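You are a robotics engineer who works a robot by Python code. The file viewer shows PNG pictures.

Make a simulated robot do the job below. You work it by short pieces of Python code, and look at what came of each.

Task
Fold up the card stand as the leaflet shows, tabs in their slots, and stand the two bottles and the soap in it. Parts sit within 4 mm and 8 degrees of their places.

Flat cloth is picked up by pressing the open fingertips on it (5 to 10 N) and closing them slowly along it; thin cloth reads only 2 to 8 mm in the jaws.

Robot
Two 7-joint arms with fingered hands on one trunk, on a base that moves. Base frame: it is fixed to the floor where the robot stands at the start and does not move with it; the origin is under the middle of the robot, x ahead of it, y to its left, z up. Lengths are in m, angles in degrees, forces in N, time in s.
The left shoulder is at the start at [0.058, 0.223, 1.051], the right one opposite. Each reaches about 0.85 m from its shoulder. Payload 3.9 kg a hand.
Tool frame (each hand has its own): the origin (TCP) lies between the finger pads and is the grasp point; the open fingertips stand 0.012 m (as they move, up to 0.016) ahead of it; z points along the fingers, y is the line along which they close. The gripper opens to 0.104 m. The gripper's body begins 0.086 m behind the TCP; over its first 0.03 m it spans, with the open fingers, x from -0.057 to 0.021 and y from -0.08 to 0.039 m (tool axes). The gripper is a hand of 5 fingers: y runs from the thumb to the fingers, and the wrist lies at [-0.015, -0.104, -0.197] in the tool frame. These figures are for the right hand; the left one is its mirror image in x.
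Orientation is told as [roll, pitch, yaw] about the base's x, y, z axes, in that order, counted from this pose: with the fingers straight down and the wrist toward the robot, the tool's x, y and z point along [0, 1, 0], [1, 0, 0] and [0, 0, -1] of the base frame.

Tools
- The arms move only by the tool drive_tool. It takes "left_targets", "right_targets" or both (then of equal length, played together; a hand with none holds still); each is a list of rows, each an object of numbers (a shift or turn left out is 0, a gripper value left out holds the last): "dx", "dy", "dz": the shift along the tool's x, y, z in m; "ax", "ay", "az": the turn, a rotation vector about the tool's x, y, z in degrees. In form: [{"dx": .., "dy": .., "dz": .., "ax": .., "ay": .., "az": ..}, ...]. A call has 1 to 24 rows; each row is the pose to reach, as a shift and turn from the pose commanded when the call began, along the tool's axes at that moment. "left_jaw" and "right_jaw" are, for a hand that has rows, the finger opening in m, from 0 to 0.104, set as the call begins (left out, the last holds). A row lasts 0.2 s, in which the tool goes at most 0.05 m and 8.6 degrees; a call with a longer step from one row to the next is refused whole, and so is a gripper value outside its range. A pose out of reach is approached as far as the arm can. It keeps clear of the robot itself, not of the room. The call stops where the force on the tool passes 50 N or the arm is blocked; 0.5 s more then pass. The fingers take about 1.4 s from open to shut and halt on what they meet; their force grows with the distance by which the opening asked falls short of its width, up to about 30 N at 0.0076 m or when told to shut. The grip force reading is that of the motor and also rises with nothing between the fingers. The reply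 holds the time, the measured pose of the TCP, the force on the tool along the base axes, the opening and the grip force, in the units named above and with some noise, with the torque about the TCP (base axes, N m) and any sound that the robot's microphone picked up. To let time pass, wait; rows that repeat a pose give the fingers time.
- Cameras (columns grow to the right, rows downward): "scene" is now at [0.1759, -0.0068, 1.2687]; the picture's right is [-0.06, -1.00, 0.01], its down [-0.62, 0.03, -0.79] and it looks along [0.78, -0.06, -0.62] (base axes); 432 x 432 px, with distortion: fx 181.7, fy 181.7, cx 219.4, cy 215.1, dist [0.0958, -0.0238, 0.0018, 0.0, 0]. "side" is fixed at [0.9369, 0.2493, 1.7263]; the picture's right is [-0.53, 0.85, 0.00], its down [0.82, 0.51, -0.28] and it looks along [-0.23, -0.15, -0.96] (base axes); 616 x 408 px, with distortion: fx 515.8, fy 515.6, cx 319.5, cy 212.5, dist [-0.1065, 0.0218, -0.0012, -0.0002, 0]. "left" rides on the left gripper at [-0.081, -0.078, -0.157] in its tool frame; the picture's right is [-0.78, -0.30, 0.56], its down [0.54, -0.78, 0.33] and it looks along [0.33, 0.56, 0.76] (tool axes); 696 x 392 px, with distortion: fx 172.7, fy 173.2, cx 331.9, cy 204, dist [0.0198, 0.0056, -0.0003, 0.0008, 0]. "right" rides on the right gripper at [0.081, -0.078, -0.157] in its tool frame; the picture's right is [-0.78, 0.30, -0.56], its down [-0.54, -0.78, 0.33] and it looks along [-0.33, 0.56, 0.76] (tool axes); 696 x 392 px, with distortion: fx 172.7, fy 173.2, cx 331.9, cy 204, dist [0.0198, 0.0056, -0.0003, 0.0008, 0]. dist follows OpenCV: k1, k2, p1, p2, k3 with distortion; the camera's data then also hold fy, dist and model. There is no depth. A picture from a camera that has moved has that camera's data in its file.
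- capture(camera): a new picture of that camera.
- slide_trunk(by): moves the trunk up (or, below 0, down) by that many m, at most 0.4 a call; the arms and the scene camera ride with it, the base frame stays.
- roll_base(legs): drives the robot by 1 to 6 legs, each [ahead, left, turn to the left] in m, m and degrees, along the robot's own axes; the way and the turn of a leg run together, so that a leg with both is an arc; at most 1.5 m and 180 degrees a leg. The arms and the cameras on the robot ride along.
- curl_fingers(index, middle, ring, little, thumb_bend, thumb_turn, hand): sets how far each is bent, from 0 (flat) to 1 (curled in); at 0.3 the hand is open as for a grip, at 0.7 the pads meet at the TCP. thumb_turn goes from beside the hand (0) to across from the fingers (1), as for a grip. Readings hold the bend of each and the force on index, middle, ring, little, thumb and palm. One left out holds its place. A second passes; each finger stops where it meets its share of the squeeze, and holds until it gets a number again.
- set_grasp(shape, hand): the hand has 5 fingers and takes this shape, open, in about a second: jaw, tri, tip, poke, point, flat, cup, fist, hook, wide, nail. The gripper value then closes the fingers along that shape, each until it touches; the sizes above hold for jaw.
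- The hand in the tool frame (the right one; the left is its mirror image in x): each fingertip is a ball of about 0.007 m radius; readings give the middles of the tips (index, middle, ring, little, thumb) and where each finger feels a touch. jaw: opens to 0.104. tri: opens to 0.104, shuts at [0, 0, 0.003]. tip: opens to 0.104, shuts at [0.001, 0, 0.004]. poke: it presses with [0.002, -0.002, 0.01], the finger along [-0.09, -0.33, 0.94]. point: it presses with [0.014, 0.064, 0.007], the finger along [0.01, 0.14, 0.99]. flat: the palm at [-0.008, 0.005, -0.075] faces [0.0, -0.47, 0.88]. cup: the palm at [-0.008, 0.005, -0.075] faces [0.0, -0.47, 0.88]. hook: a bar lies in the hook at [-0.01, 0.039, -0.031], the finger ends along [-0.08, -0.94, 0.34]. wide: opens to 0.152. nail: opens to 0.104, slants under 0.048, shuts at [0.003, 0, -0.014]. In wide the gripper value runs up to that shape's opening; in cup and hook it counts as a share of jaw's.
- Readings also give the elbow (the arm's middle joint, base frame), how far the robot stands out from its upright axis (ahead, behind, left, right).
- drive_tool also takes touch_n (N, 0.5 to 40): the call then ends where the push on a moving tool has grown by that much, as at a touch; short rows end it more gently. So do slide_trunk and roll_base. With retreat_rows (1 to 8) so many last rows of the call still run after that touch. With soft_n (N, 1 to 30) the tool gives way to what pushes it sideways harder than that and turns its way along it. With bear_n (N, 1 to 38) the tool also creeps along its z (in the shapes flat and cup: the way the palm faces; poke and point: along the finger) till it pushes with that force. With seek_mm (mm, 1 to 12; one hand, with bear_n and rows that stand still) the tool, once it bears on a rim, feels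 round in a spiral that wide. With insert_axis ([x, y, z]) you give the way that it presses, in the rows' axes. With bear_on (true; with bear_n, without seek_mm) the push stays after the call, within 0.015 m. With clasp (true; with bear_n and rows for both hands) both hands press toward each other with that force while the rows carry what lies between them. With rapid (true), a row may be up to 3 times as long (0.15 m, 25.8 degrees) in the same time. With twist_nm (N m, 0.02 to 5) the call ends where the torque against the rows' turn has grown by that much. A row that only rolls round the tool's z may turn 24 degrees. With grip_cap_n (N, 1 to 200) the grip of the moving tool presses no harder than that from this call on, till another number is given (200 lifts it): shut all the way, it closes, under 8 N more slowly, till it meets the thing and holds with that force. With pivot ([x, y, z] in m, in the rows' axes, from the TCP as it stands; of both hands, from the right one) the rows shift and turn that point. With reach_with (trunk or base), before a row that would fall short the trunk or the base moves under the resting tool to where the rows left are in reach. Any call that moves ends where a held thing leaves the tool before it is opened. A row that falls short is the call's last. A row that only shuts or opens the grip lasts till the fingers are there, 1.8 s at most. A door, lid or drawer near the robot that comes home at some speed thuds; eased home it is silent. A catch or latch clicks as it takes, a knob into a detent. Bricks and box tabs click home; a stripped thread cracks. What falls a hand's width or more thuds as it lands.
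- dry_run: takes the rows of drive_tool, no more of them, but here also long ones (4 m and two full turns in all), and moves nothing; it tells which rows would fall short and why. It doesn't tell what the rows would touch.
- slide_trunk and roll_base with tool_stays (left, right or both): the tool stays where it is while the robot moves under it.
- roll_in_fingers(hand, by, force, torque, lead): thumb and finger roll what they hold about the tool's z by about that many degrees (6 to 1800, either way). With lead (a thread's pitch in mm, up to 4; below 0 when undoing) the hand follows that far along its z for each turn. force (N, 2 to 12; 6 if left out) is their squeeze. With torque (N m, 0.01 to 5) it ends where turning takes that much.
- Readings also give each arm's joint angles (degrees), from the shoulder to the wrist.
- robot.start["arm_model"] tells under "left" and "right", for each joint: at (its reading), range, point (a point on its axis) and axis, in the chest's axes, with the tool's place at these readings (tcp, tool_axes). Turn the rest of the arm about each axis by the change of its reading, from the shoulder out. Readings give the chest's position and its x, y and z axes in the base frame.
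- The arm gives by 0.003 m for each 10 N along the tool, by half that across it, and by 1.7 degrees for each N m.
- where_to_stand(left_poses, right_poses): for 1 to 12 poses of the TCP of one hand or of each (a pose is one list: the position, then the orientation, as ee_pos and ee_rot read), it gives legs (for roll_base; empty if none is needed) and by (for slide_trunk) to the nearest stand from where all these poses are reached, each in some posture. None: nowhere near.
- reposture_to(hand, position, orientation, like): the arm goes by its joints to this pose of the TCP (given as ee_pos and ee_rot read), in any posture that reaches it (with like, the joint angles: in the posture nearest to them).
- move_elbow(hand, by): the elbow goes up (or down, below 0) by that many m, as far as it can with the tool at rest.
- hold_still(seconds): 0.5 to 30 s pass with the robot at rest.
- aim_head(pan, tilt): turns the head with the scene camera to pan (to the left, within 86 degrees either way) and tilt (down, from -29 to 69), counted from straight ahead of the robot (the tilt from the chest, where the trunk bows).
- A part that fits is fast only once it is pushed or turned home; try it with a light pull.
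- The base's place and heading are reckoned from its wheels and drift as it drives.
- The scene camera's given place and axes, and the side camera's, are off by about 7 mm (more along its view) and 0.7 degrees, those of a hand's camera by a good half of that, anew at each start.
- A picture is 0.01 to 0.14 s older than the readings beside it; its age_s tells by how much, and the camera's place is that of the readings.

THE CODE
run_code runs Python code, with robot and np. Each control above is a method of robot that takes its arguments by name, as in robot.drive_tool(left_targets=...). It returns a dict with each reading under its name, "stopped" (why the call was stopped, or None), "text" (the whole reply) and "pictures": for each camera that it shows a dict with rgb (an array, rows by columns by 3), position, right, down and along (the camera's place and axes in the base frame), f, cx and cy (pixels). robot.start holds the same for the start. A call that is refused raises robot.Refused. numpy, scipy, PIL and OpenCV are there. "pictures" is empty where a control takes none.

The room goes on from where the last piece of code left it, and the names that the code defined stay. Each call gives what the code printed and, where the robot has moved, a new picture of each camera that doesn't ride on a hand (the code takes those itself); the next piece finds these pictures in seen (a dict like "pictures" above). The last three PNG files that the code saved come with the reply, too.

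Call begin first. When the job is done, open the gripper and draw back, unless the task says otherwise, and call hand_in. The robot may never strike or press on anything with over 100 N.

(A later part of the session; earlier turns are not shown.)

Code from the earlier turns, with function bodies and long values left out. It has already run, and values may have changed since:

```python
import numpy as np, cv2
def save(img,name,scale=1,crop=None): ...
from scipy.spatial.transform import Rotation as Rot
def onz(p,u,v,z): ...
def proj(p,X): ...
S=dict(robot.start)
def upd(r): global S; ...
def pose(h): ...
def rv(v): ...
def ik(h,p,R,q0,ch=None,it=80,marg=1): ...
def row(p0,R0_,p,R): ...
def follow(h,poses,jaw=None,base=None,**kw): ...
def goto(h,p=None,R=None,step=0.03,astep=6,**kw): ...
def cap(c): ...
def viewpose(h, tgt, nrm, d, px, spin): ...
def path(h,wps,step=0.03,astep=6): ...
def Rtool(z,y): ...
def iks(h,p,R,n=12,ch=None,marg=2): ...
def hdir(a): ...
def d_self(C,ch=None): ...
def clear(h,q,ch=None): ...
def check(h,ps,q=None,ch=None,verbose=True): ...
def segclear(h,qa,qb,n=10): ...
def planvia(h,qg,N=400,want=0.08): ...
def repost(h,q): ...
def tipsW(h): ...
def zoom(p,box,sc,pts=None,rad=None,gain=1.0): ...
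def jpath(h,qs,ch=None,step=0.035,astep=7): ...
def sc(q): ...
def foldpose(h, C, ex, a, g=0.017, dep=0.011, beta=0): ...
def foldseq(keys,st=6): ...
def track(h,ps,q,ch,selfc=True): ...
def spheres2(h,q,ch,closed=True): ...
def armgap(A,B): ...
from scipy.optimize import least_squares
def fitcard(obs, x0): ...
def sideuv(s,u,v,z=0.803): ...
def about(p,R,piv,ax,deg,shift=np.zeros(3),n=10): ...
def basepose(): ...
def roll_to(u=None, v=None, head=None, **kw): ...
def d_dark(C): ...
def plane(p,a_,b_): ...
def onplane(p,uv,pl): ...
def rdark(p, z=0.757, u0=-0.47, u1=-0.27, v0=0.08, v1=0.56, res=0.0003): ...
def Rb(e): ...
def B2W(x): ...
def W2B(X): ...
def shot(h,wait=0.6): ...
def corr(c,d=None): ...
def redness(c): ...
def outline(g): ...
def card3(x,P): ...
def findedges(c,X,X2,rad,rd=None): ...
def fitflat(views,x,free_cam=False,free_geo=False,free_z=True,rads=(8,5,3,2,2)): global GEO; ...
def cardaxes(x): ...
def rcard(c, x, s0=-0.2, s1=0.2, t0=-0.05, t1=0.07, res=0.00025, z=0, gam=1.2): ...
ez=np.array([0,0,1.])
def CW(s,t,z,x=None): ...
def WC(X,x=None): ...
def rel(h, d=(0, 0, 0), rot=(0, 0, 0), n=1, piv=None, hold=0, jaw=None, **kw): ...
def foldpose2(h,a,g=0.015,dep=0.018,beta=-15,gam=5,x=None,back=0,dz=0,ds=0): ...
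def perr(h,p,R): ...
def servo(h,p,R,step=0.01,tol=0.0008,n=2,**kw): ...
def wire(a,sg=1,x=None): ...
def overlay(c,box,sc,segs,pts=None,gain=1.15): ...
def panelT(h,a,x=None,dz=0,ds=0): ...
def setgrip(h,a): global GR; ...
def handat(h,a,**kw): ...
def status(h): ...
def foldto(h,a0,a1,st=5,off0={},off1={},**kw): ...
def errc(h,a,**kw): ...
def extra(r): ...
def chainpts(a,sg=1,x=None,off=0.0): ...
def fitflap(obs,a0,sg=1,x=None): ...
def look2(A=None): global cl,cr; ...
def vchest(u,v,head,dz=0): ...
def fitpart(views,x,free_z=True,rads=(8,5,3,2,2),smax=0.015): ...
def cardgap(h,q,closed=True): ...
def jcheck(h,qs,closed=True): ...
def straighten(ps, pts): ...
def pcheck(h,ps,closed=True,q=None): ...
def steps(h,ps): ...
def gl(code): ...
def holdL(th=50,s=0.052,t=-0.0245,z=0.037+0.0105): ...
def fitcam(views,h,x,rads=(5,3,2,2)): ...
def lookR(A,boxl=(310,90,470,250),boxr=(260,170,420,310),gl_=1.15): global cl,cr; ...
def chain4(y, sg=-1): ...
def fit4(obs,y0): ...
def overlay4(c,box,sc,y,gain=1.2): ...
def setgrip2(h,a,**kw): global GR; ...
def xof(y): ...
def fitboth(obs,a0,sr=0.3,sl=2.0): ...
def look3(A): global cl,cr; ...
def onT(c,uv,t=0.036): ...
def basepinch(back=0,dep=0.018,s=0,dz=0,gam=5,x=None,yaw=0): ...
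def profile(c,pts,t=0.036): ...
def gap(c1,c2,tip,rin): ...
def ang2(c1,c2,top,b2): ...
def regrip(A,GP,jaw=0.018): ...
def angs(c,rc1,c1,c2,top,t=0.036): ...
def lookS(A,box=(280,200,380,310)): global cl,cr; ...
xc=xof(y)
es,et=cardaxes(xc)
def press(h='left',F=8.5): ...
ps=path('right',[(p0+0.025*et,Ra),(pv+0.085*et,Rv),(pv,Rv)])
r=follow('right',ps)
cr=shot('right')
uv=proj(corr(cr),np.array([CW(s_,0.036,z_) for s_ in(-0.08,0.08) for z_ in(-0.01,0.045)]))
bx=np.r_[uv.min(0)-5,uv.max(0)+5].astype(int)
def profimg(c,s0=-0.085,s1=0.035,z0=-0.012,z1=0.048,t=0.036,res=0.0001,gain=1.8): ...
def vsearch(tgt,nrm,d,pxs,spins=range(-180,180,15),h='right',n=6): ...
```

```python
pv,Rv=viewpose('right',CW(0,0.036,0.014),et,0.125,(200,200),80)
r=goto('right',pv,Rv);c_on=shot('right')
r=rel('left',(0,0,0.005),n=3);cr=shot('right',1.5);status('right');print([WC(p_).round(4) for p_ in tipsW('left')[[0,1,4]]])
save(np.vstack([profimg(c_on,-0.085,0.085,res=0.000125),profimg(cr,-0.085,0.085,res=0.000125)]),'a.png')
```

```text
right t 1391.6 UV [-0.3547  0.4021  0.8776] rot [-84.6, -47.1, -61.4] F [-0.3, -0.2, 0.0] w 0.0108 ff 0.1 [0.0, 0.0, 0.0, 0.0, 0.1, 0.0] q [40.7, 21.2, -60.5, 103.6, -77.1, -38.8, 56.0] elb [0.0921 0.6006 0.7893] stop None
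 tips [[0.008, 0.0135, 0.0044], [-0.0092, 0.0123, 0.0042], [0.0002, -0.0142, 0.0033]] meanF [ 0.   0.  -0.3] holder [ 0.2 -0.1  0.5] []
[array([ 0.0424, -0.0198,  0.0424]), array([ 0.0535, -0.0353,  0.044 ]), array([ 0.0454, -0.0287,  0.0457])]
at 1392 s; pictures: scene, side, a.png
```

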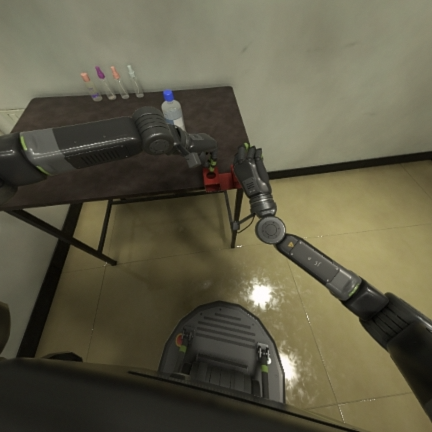

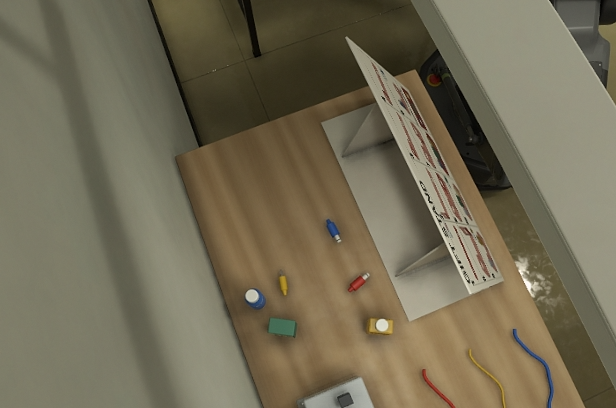

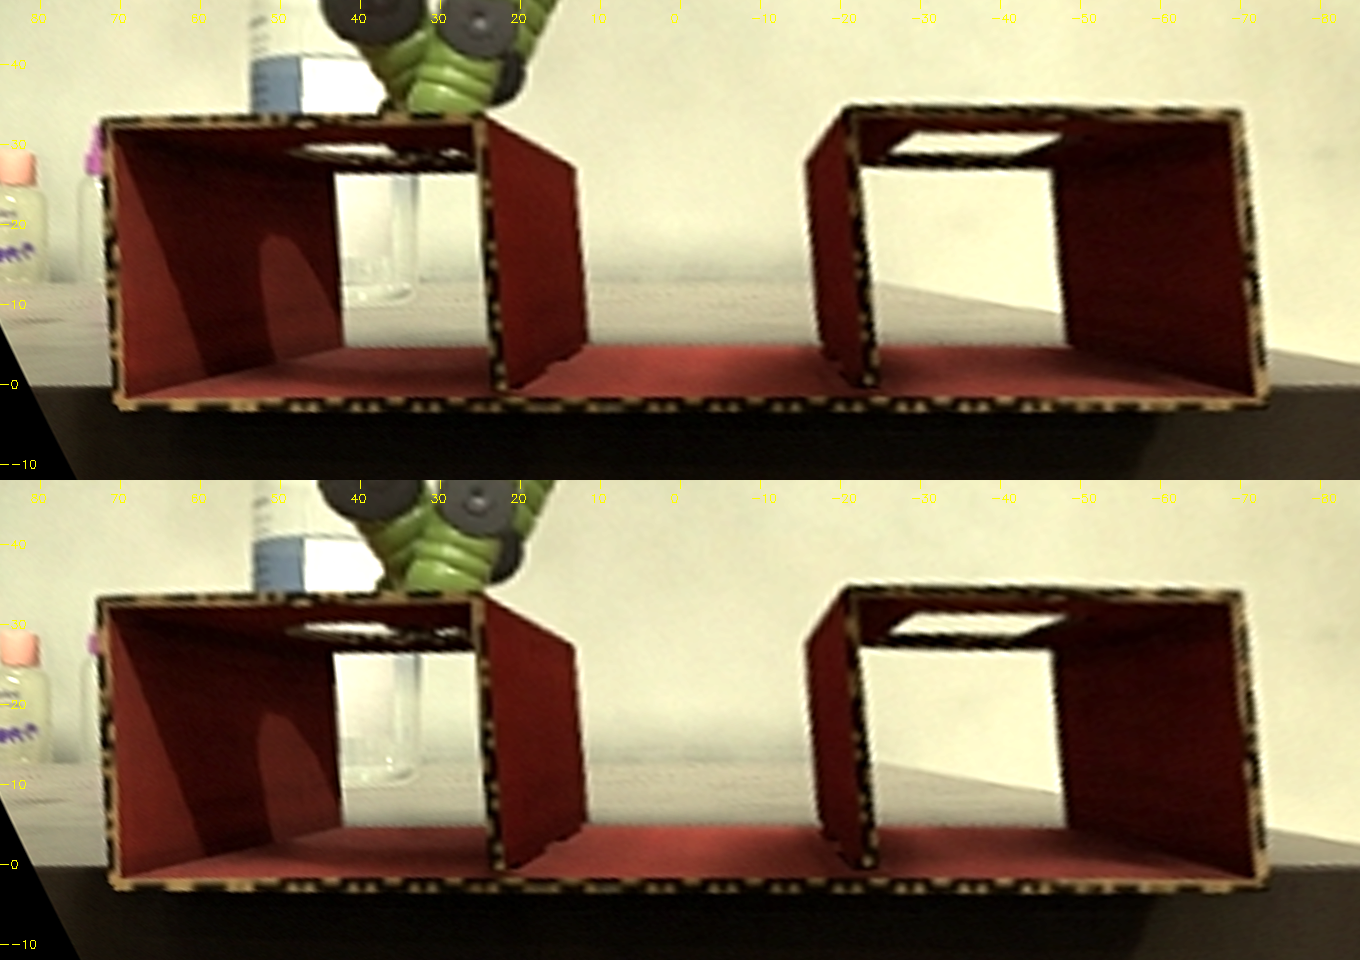

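```python
xc[:3]+=-0.0013*es-0.0009*et-0.0008*ez
p0,Ra=pose('right');pb,Rb=basepinch(back=0.055)
ps=path('right',[(p0+0.06*et,Ra),(pb+0.02*ez,Rb),(pb,Rb)])
Q=pcheck('right',ps);print(Q.min(0).round(),Q.max(0).round())
Q=pcheck('right',ps+[basepinch(back=b) for b in(0.04,0.02,0)]);print(np.degrees(Rot.from_matrix(Rb@Ra.T).magnitude()))
B_=spheres2('right',Q[-1],None);ql=np.array(S['left_joint angles'])
for s_,t_ in[(0.097,0.004),(0.075,0.004),(0.0,-0.004),(-0.018,-0.004)]:
    q,e=ik('left',*holdL(35,s_,t_,0.034),ql,None,marg=0);print(s_,round(e,4),q.round(),np.round(clear('left',q),3),round(armgap(spheres2('left',q,None),B_),3))
```

```text
right 12 err 0.0001 marg 28.8 clear [0.666 0.601 0.958 0.044 0.119] card 0.028 arm 0.071 q [  34.   12.  -76.   73. -118.  -75.  135.]
[  32.   12.  -76.   73. -118.  -75.   51.] [ 37.  27. -61. 115. -77. -41. 135.]
right 15 err 0.0001 marg 28.2 clear [ 0.666  0.601  0.958 -0.011  0.107] card -0.006 arm 0.051 q [  40.    5.  -75.   60. -117.  -75.  142.]
48.107586977522665
0.097 0.0001 [ 87.  57. -89. 111.  62. -42.  27.] [0.387 0.347 0.514 0.023 0.275] 0.065
0.075 0.0 [ 88.  53. -89. 110.  60. -43.  30.] [0.387 0.347 0.531 0.023 0.269] 0.048
0.0 0.0001 [ 88.  40. -89. 101.  56. -46.  35.] [0.387 0.347 0.6   0.02  0.245] 0.015
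-0.018 0.0002 [ 89.  37. -89.  99.  56. -47.  36.] [0.387 0.347 0.616 0.02  0.239] 0.015
at 1392 s; pictures: none, as the robot has not moved
```

```python
press(F=6)
r=follow('right',ps,jaw=0.018);extra(r)
servo('right',*basepinch(back=0.035,dep=0.016),step=0.01)
cr=shot('right');cl=cap('left');cl['hand']='left';status('right')
print('right tips',[WC(p_).round(4) for p_ in tipsW('right')[[0,1,2,3,4]]])
seg=wire((95,84,95),-1)+wire((86.5,93,86),1)
save(overlay(cr,np.array([230,150,400,330]),6,seg,gain=2.0),'a.png');save(overlay(cl,np.array([310,130,470,290]),6,seg),'b.png')
```

```text
press left [ 1.  -0.3  5.7] [ 0.0489 -0.0256  0.0465]
[]
servo right [0.0018 0.4798]
right t 1406.5 UV [-0.3105  0.3372  0.7562] rot [-178.2, -84.8, 51.5] F [0.0, -0.1, 0.2] w 0.0158 ff 0.0 [0.1, 0.0, 0.0, 0.0, 0.0, 0.0] q [36.6, 9.6, -76.5, 68.4, -117.1, -75.2, 137.6] elb [0.0926 0.5312 0.7593] stop None
 tips [[0.0091, 0.0157, 0.0041], [-0.0079, 0.0154, 0.0043], [0.0006, -0.0158, 0.0023]] meanF [-0.4  0.2  0.3] holder [0.2 0.  5.9] []
right tips [array([0.0092, 0.0542, 0.0135]), array([-0.0078,  0.0538,  0.0132]), array([-0.0249,  0.1112, -0.0145]), array([-0.0369,  0.1182, -0.0165]), array([ 0.0006,  0.053 , -0.018 ])]
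at 1407 s; pictures: scene, side, a.png, b.png
```

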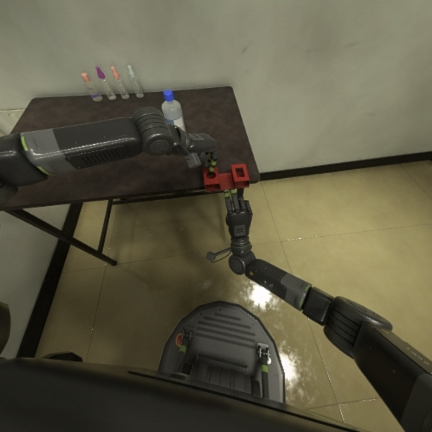

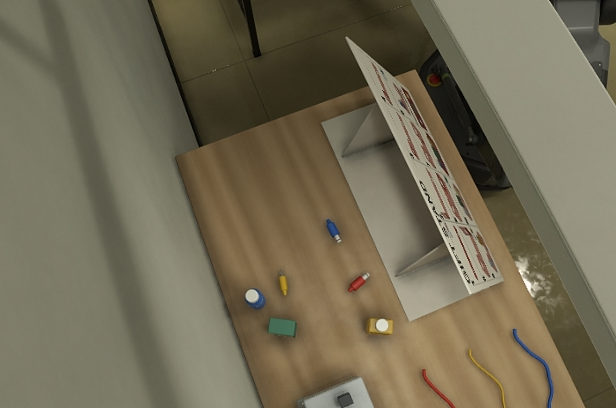

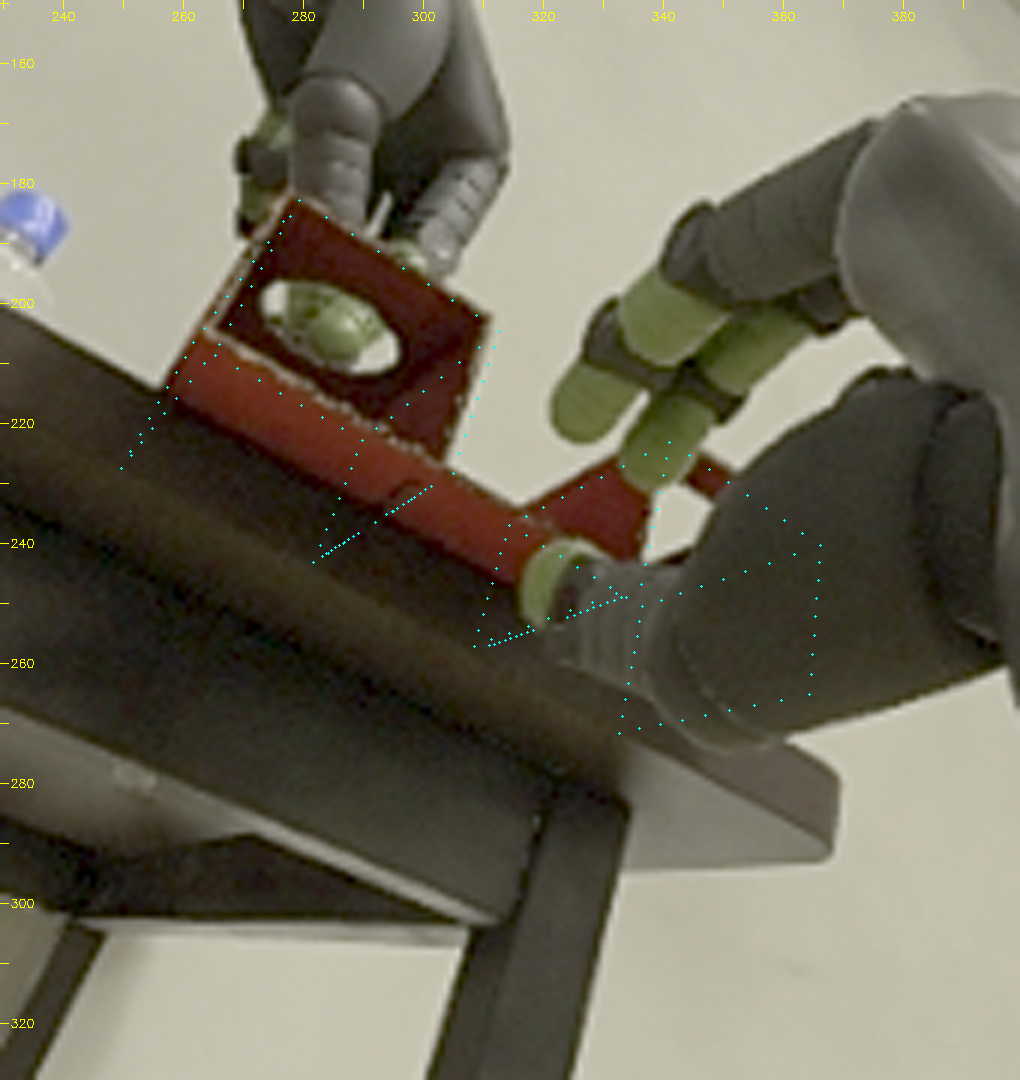

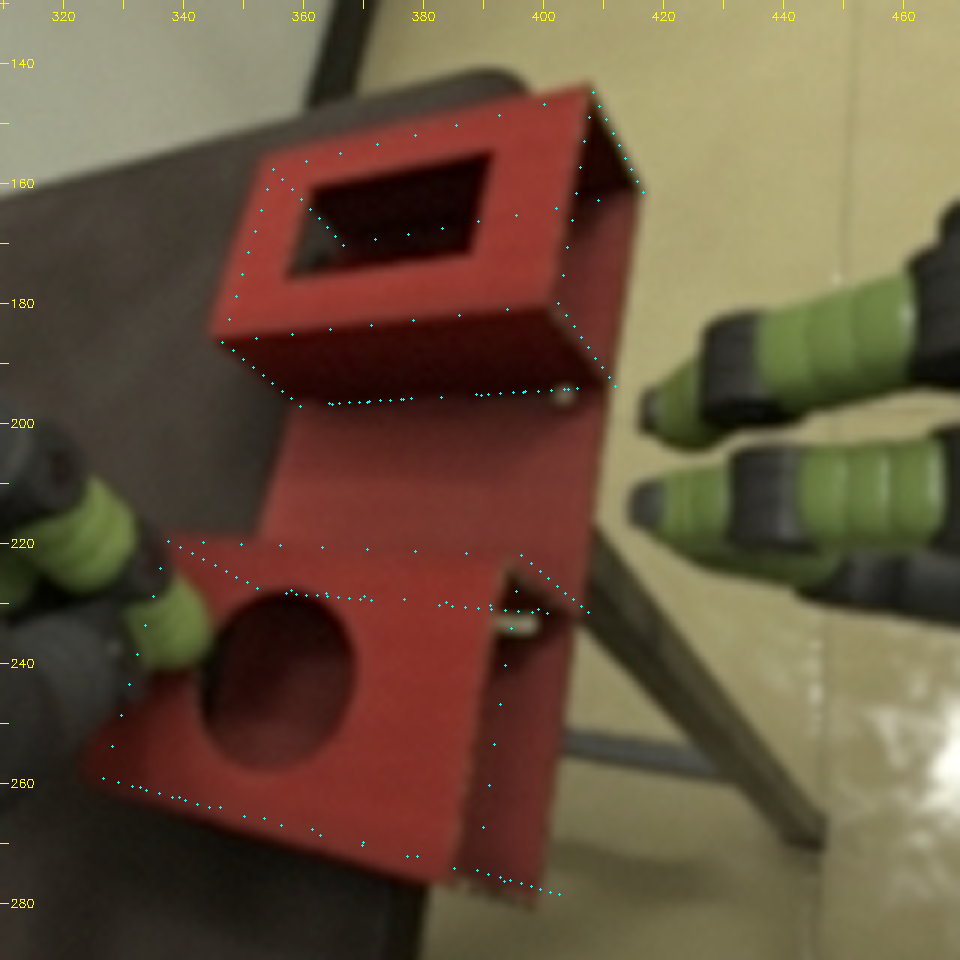

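```python
zb=xc[2]-0.002
for uv in[(257,214.5),(285,229.5),(315,245.7),(263.3,205),(303,227),(314,233.7)]:print(uv,WC(onz(corr(cr),*uv,zb)).round(4))
for uv in[(263.5,204.3),(278.3,182),(311.3,202),(303.5,225.5)]:print(onT(cr,uv).round(4))
```

```text
(257, 214.5) [ 0.0747  0.0117 -0.002 ]
(285, 229.5) [ 0.0388  0.0136 -0.002 ]
(315, 245.7) [-0.0045  0.0156 -0.002 ]
(263.3, 205) [ 0.0754  0.0383 -0.002 ]
(303, 227) [ 0.028   0.0412 -0.002 ]
(314, 233.7) [ 0.0128  0.0409 -0.002 ]
[0.0756 0.036  0.    ]
[0.0757 0.036  0.0349]
[0.0294 0.036  0.0373]
[0.0265 0.036  0.0028]
at 1407 s; pictures: none, as the robot has not moved
```

```python
BP=dict(dep=0.0145,s=0.0015,dz=0.0008)
r=goto('right',*basepinch(back=0.012,**BP),step=0.006,touch_n=3)
if not r['stopped']:
    r=servo('right',*basepinch(**BP),step=0.003,touch_n=3)
cr=shot('right');cl=cap('left');cl['hand']='left';status('right')
print('right tips',[WC(p_).round(4) for p_ in tipsW('right')[[0,1,4]]])
save(overlay(cr,np.array([230,150,400,330]),6,seg,gain=2.0),'a.png');save(overlay(cl,np.array([310,130,470,290]),6,seg),'b.png')
```

```text
servo right [0.0004 0.3603]
right t 1412.8 UV [-0.3431  0.3368  0.7583] rot [176.7, -84.9, 56.0] F [-0.8, -0.2, -0.6] w 0.0158 ff 0.0 [0.1, 0.0, 0.0, 0.0, 0.1, 0.0] q [39.8, 5.0, -75.7, 60.4, -116.3, -75.1, 141.0] elb [0.0648 0.509  0.7704] stop None
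 tips [[0.0091, 0.0157, 0.0041], [-0.0079, 0.0154, 0.0043], [0.0006, -0.0158, 0.0023]] meanF [ 0.  -0.3 -0. ] holder [-0.1 -0.2  5.7] []
right tips [array([0.0102, 0.0215, 0.0156]), array([-0.0068,  0.0213,  0.0153]), array([ 0.0019,  0.0205, -0.0159])]
at 1413 s; pictures: scene, side, a.png, b.png
```

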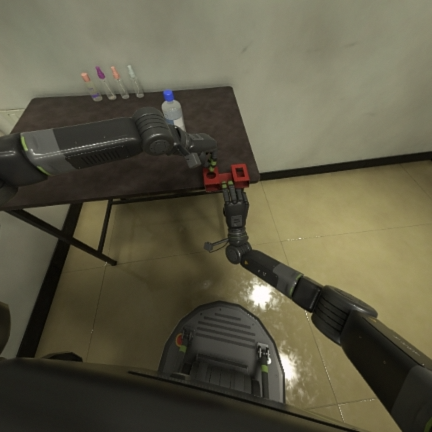

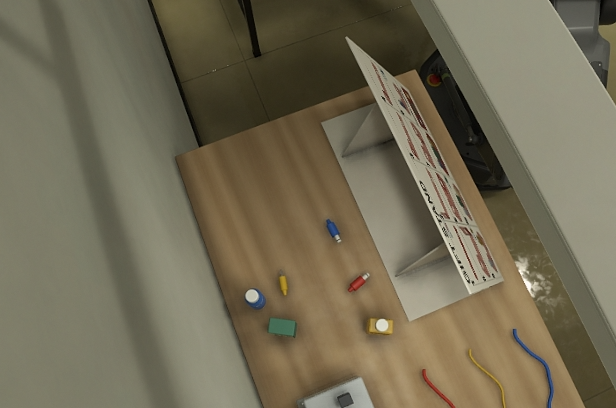

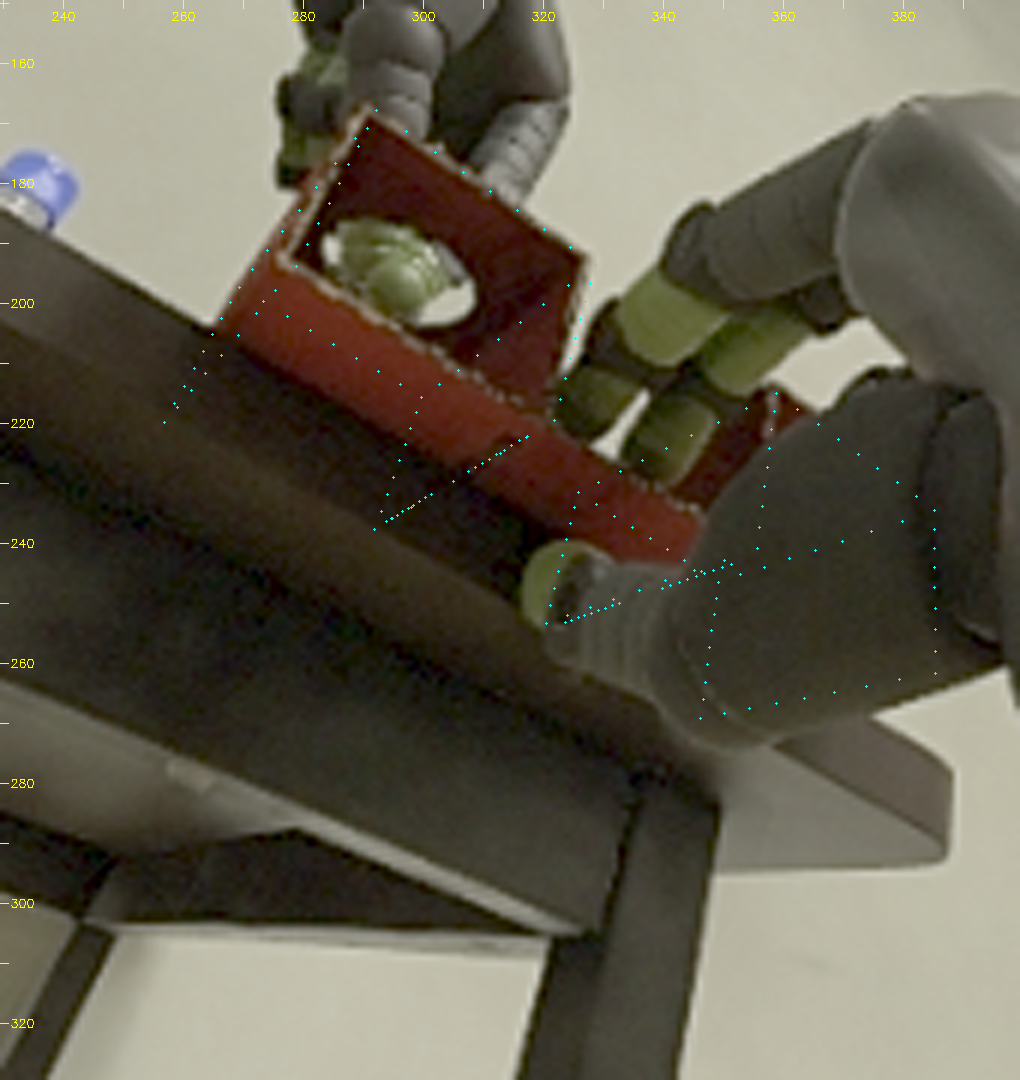

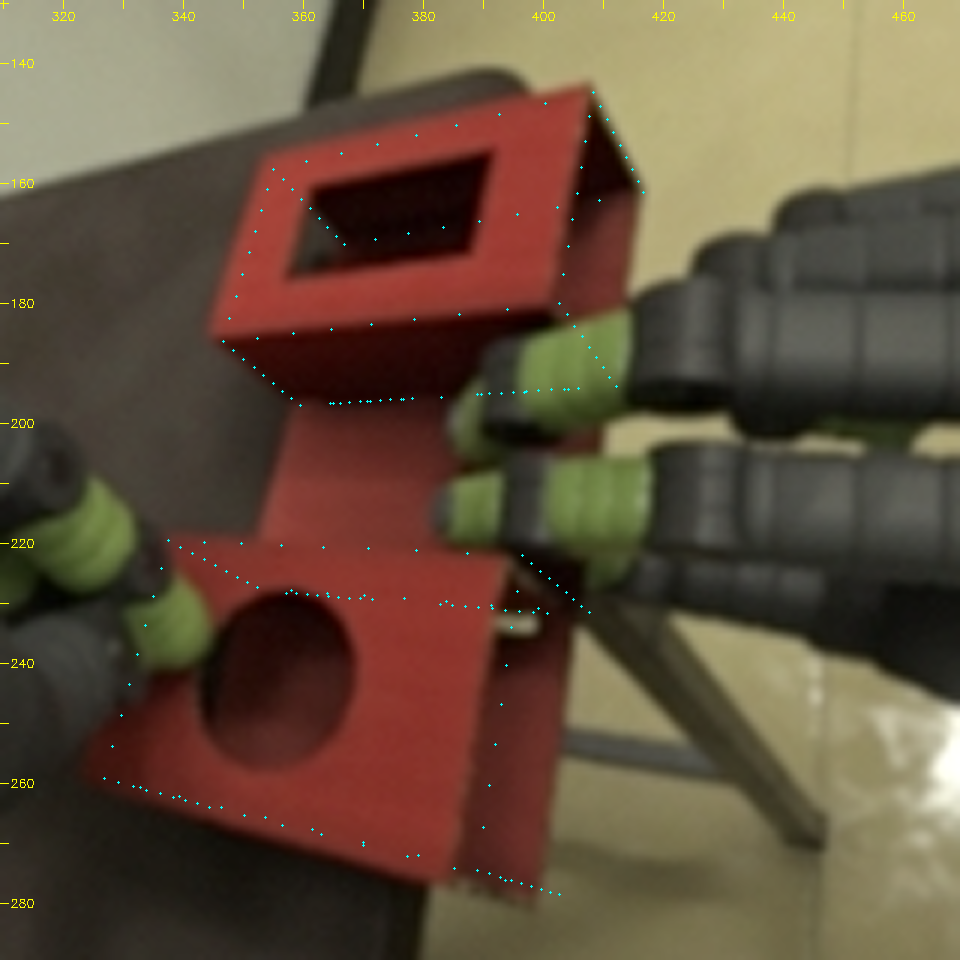

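```python
BP=dict(dep=0.0155,s=-0.0005,dz=0.0008)
r=servo('right',*basepinch(**BP),step=0.002,touch_n=3)
r=rel('right',(0,0,0),n=1,hold=2,jaw=0.0,grip_cap_n=22);extra(r)
upd(robot.hold_still(seconds=0.6));status('right');print('right tips',[WC(p_).round(4) for p_ in tipsW('right')[[0,1,4]]])
r=rel('left',(0,0,0.02),n=4);extra(r)
cr=shot('right');cl=cap('left');cl['hand']='left';status('right')
save(profimg(cr,-0.04,0.095,-0.012,0.05,res=0.000125,gain=2),'a.png');save(overlay(cl,np.array([310,130,470,290]),6,seg),'b.png')
```

```text
servo right [0.0008 0.3859]
[]
right t 1420.2 UV [-0.3454  0.3392  0.7593] rot [178.3, -85.0, 54.4] F [0.5, -2.7, -0.3] w 0.0002 ff 21.9 [9.8, 10.7, 0.1, 0.1, 20.2, 0.0] q [39.9, 5.2, -75.6, 60.4, -116.2, -74.9, 141.1] elb [0.0613 0.5121 0.772 ] stop None
 tips [[0.0065, 0.005, 0.0042], [-0.0091, 0.0049, 0.0041], [0.0005, -0.0067, 0.0026]] meanF [ 1.7 -1.1  0.4] holder [-0.2  0.2  6.2] []
right tips [array([0.0054, 0.018 , 0.006 ]), array([-0.0102,  0.0182,  0.0058]), array([-0.0006,  0.0186, -0.0058])]
[]
right t 1422.2 UV [-0.3456  0.339   0.7581] rot [177.9, -85.0, 54.7] F [0.4, -0.4, 0.8] w 0.0002 ff 22.1 [11.3, 10.6, 0.0, 0.0, 21.3, 0.0] q [39.9, 5.3, -75.6, 60.6, -116.2, -75.0, 141.0] elb [0.0637 0.5123 0.771 ] stop None
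 tips [[0.008, 0.0049, 0.0038], [-0.0092, 0.0046, 0.0035], [-0.0003, -0.0058, 0.0026]] meanF [-0.2 -0.2  0.7] holder [-0.   0.  -0.4] []
at 1423 s; pictures: scene, side, a.png, b.png
```

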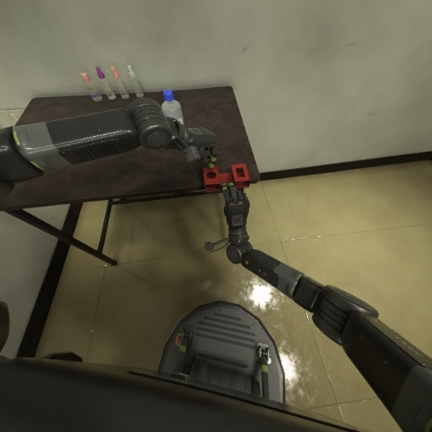

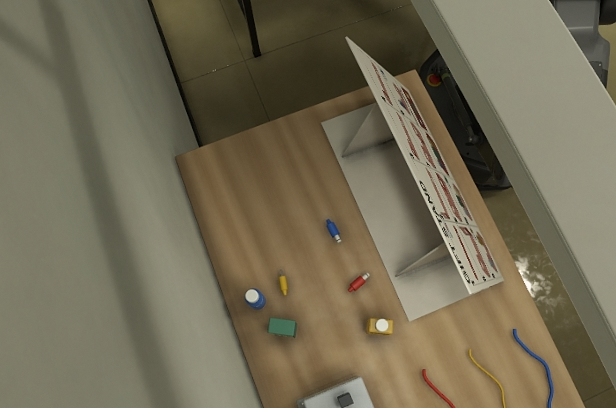

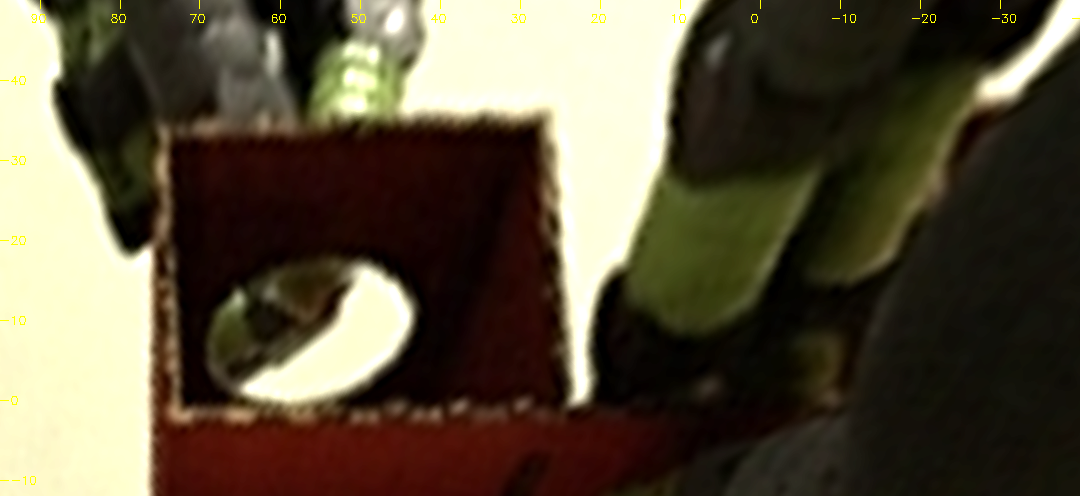

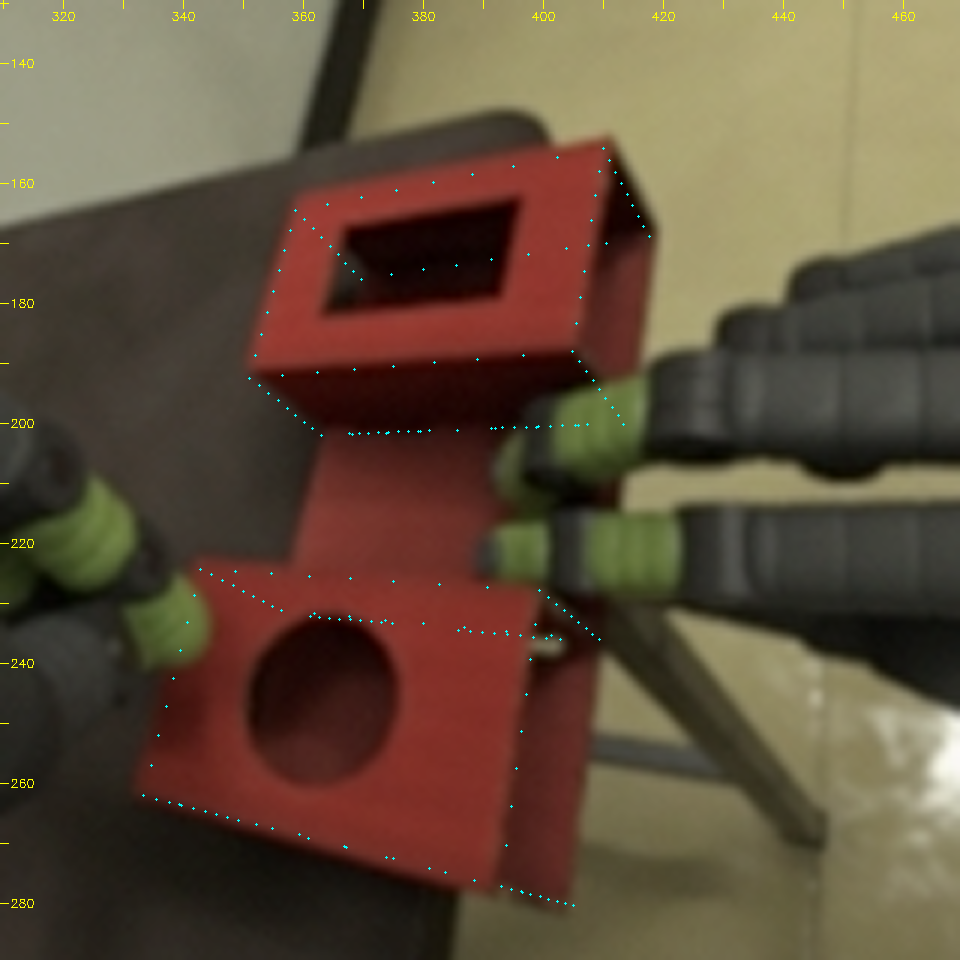

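```python
REFL=holdL(35,0.006,-0.012,0.066)
ps=path('left',[REFL]);Q=pcheck('left',ps)
r=servo('left',*REFL,step=0.012,touch_n=3)
def sqlean(c,name='a.png'):
    a=rcard(c,xc,s0=-0.09,s1=0.09,t0=-0.045,t1=0.05,res=0.00015,z=0.0357,gam=1.0);b=profimg(c,-0.09,0.09,-0.012,0.045,res=0.00015,gain=1.4)
    print(a.shape,b.shape);w=min(a.shape[1],b.shape[1]);save(np.vstack([a[:,:w],b[:,:w]]),name)
cl0=shot('left');status('right');sqlean(cl0);save(overlay(cl0,np.array([310,130,470,320]),6,seg),'b.png')
```

```text
left 2 err 0.0 marg 42.3 clear [0.387 0.347 0.577 0.048 0.247] card 0.016 arm 0.045 q [ 91.  41. -87. 101.  62. -48.  31.]
servo left [0.0002 0.3827]
right t 1430.6 UV [-0.3456  0.3387  0.7581] rot [177.8, -85.0, 54.8] F [0.4, -0.7, 1.8] w 0.0002 ff 21.5 [10.6, 10.6, 0.0, 0.0, 19.8, 0.0] q [39.8, 5.2, -75.7, 60.3, -116.2, -75.1, 141.2] elb [0.0622 0.5143 0.7695] stop None
 tips [[0.0061, 0.0052, 0.0038], [-0.0118, 0.0043, 0.0041], [-0.0021, -0.0061, 0.0022]] meanF [ 0.4 -0.2  1.2] holder [-0.1  0.   0.2] []
(633, 1200, 3) (380, 1200, 3)
at 1431 s; pictures: scene, side, a.png, b.png
```

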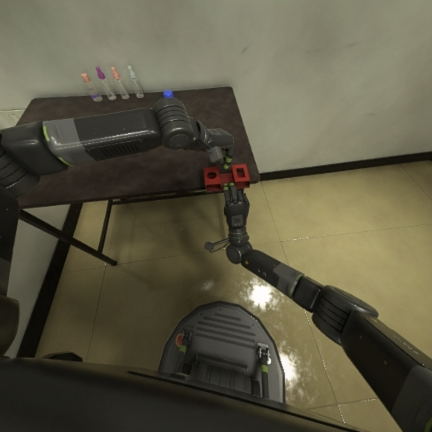

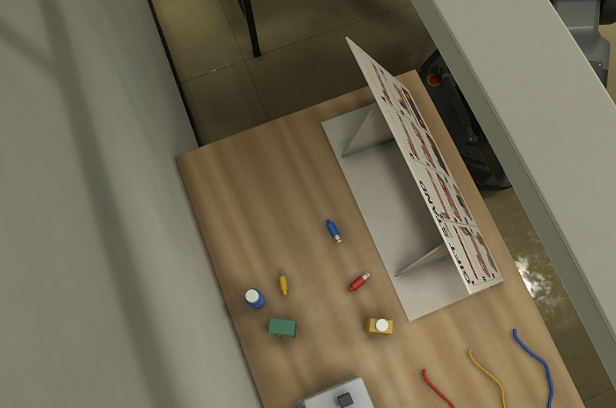

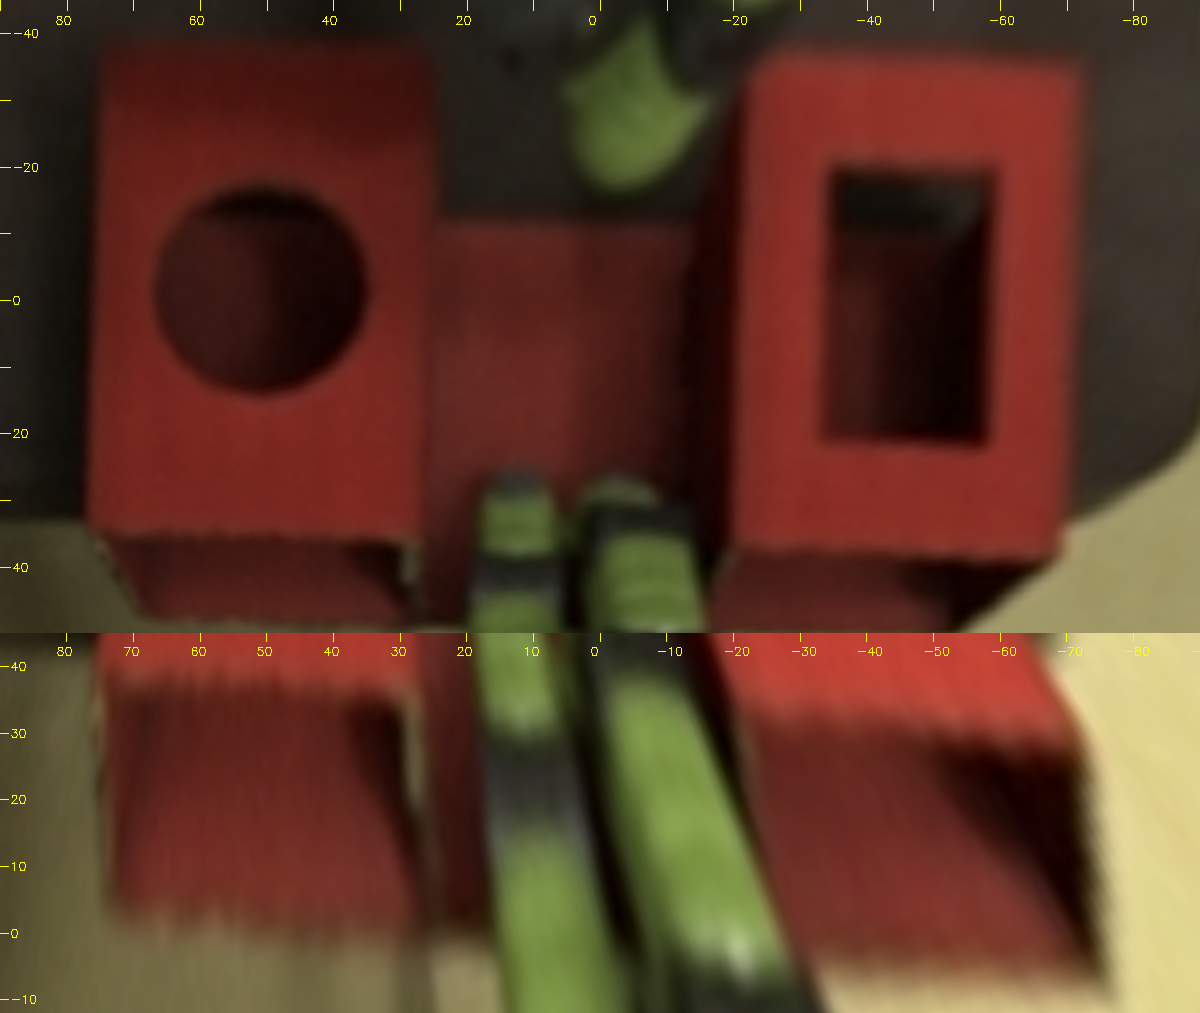

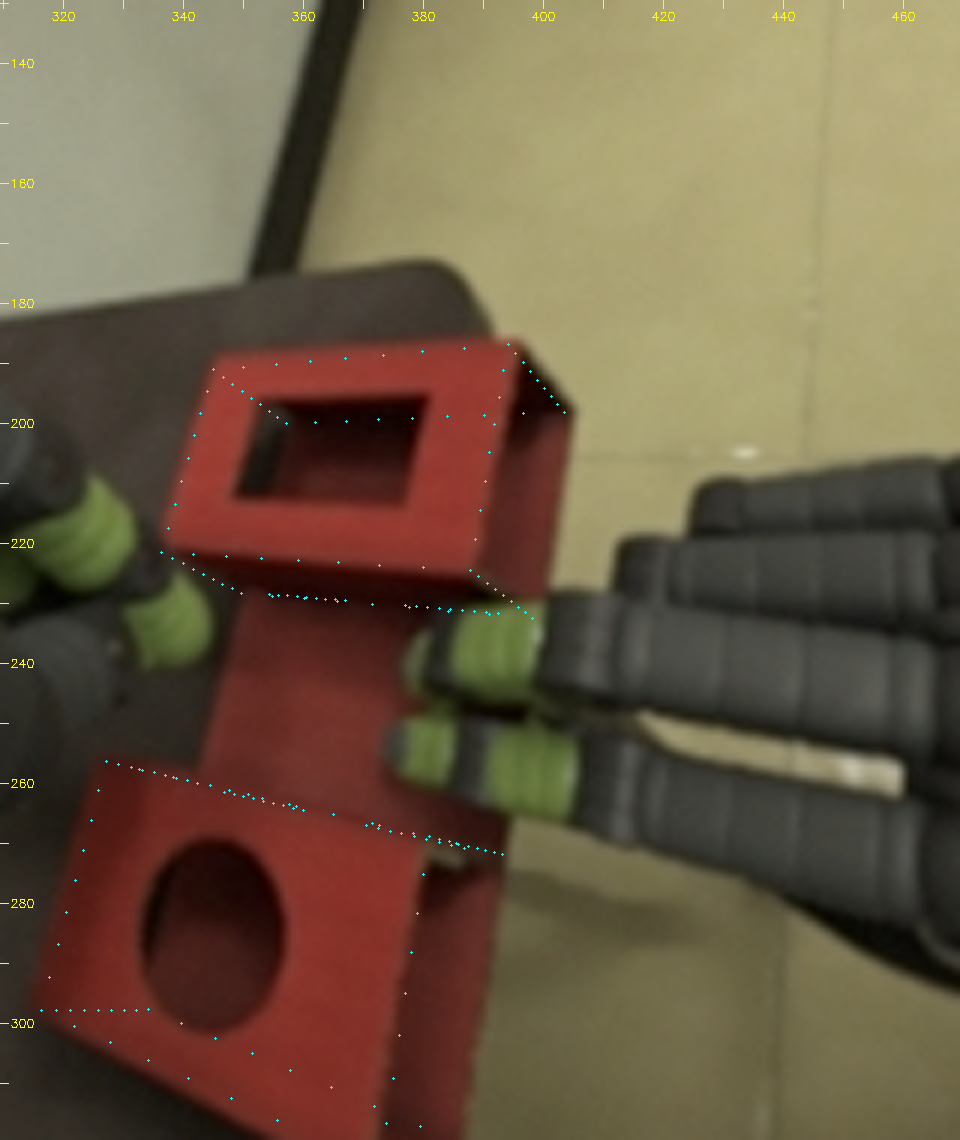

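```python
save(zoom(corr(cl0),(330,175,420,240),11,gain=1.4),'a.png');save(zoom(corr(cl0),(305,245,405,340),10,gain=1.6),'b.png')
```

```text
at 1431 s; pictures: a.png, b.png
```

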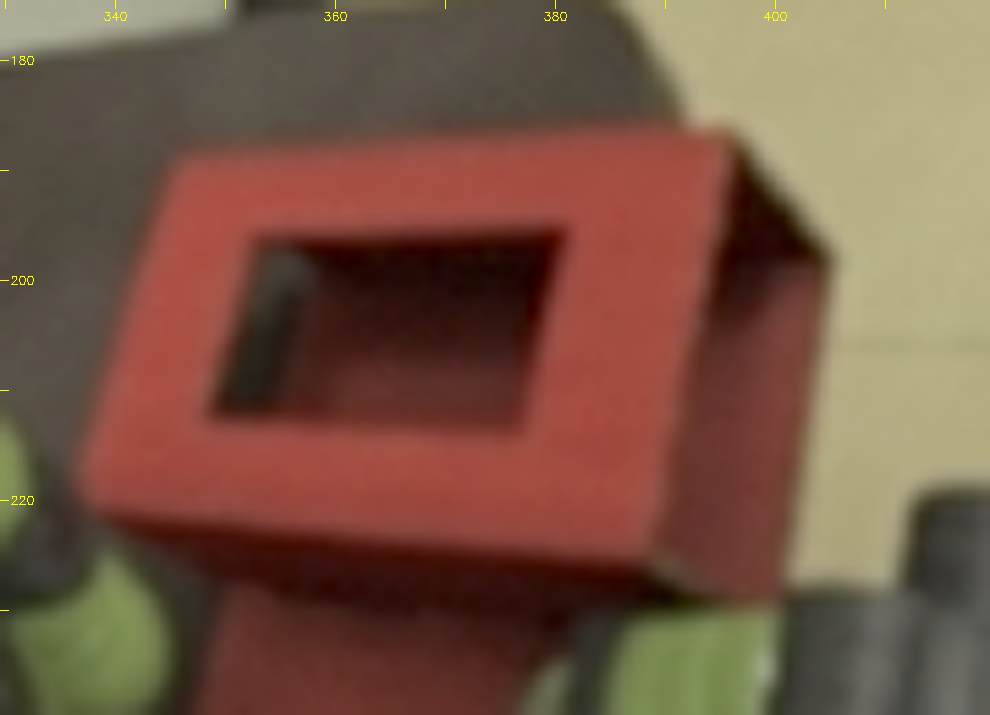

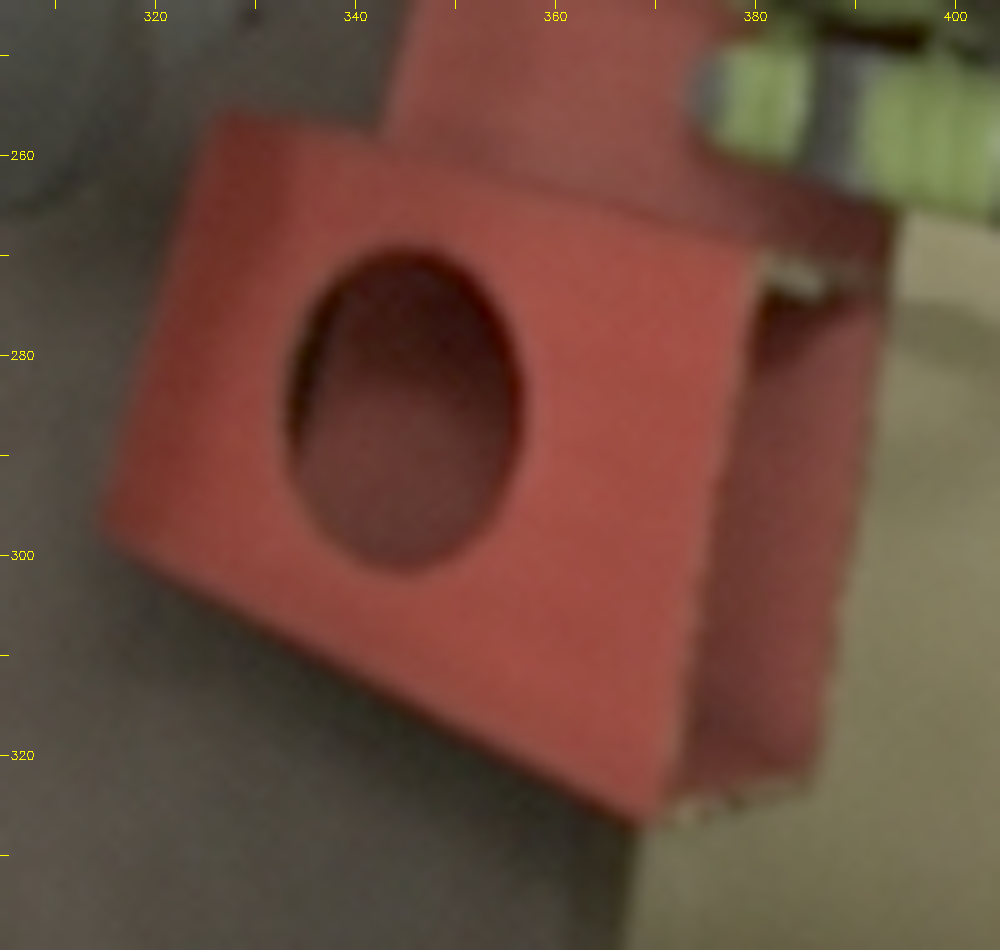

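```python
def fitlean(c,pts,free_tilt=False):
    # pts: {(sg,'c1'|'c2'|'c3',tsign):uv}; lean in mm toward +s of each top
    def model(y):
        x=xof(y);x[2]+=y[3];out=[]
        for (sg,k,tn),uv in pts.items():
            ln=y[4] if sg>0 else y[5]
            s_,z_={'c1':(sg*0.073,-0.002),'c2':(sg*0.073+ln,0.0357),'c3':(sg*0.023+ln,0.0357)}[k]
            z_+=s_*y[6]+tn*0.036*y[7];s_-=z_*y[6]
            out.append(proj(corr(c),CW(s_,tn*0.036,z_,x))[0]-uv)
        return np.concatenate(out+[y[6:8]/(0.02 if free_tilt else 0.002)*0.5])
    o=least_squares(model,np.zeros(8),x_scale=[.001,.001,1,.001,.001,.001,.01,.01]);print(o.x.round(4),'rms',np.sqrt(np.mean(o.fun**2)).round(2));return o.x
pts={(-1,'c2',1):(396.2,186.2),(-1,'c2',-1):(345.3,188.7),(-1,'c3',1):(389,225.3),(-1,'c3',-1):(335.5,220.3),(-1,'c1',1):(405.7,197.5),
(1,'c3',1):(380.7,269.7),(1,'c3',-1):(325.7,255.7),(1,'c2',-1):(314,298),(1,'c2',1):(368.7,327.3),(1,'c1',1):(385.7,323.5)}
y=fitlean(cl0,pts);y=fitlean(cl0,pts,True)
```

```text
[ 0.0006  0.0012 -1.7569  0.0027  0.0025  0.0028 -0.     -0.0005] rms 0.51
[ 0.0006  0.0011 -1.78    0.0024  0.0025  0.0026 -0.0018 -0.0104] rms 0.5
at 1431 s; pictures: none, as the robot has not moved
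```

```python
def LP(s,t,z): return holdL(35,s,t,z)
r=goto('left',*LP(0.005,-0.012,0.037),step=0.005,touch_n=2.5);extra(r)
print([WC(p_).round(4) for p_ in tipsW('left')[[0,1,4]]])
def nudge(h,d,n,lab=''):
    p,R=pose(h)
    for k in range(1,n+1):
        pc,Rc=pose(h)
        r=upd(robot.drive_tool(**{h+'_targets':[row(pc,Rc,p+np.array(d)*k,R)]*3}));hd=[l for l in r['text'].split('\n') if 'heard' in l]
        r=upd(robot.hold_still(seconds=0.5));hd+=[l for l in r['text'].split('\n') if 'heard' in l]
        print(k,'tcp',WC(pose(h)[0]).round(4),'FL',WC(xc[:3]+np.array(S['left_mean force'])).round(1),'FR',WC(xc[:3]+np.array(S['right_mean force'])).round(1),'R tcp',WC(pose('right')[0]).round(4),hd)
if not r['stopped']:
    nudge('left',-0.002*es,5)
    cl=cap('left');cl['hand']='left';sqlean(cl);save(zoom(corr(cl),(310,170,420,330),6,gain=1.4),'b.png')
```

```text
['heard: click, click']
[array([ 0.0005, -0.005 ,  0.0342]), array([ 0.0116, -0.0204,  0.0358]), array([ 0.0036, -0.0138,  0.0374])]
1 tcp [ 0.0023 -0.013   0.0373] FL [-0.  -0.2  0.4] FR [-0.3  0.2  1.5] R tcp [-0.0004  0.0218 -0.0004] []
2 tcp [ 0.0018 -0.0116  0.0377] FL [0.  0.2 0.1] FR [-0.1 -0.7  1.5] R tcp [-0.0006  0.0216 -0.0004] []
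3 tcp [ 0.0012 -0.0119  0.0367] FL [-0.3 -0.1 -0.1] FR [-0.  -0.2  2.2] R tcp [-0.0008  0.0217 -0.0005] []
4 tcp [-0.0031 -0.0094  0.0371] FL [ 0.2  0.3 -0.1] FR [-0.1 -0.3  2.2] R tcp [-0.0008  0.0217 -0.0005] []
5 tcp [-0.005  -0.0137  0.0377] FL [-0.4  0.1  0. ] FR [-0.1 -0.3  2.1] R tcp [-0.0009  0.0217 -0.0004] []
(633, 1200, 3) (380, 1200, 3)
at 1442 s; pictures: scene, side, a.png, b.png
```

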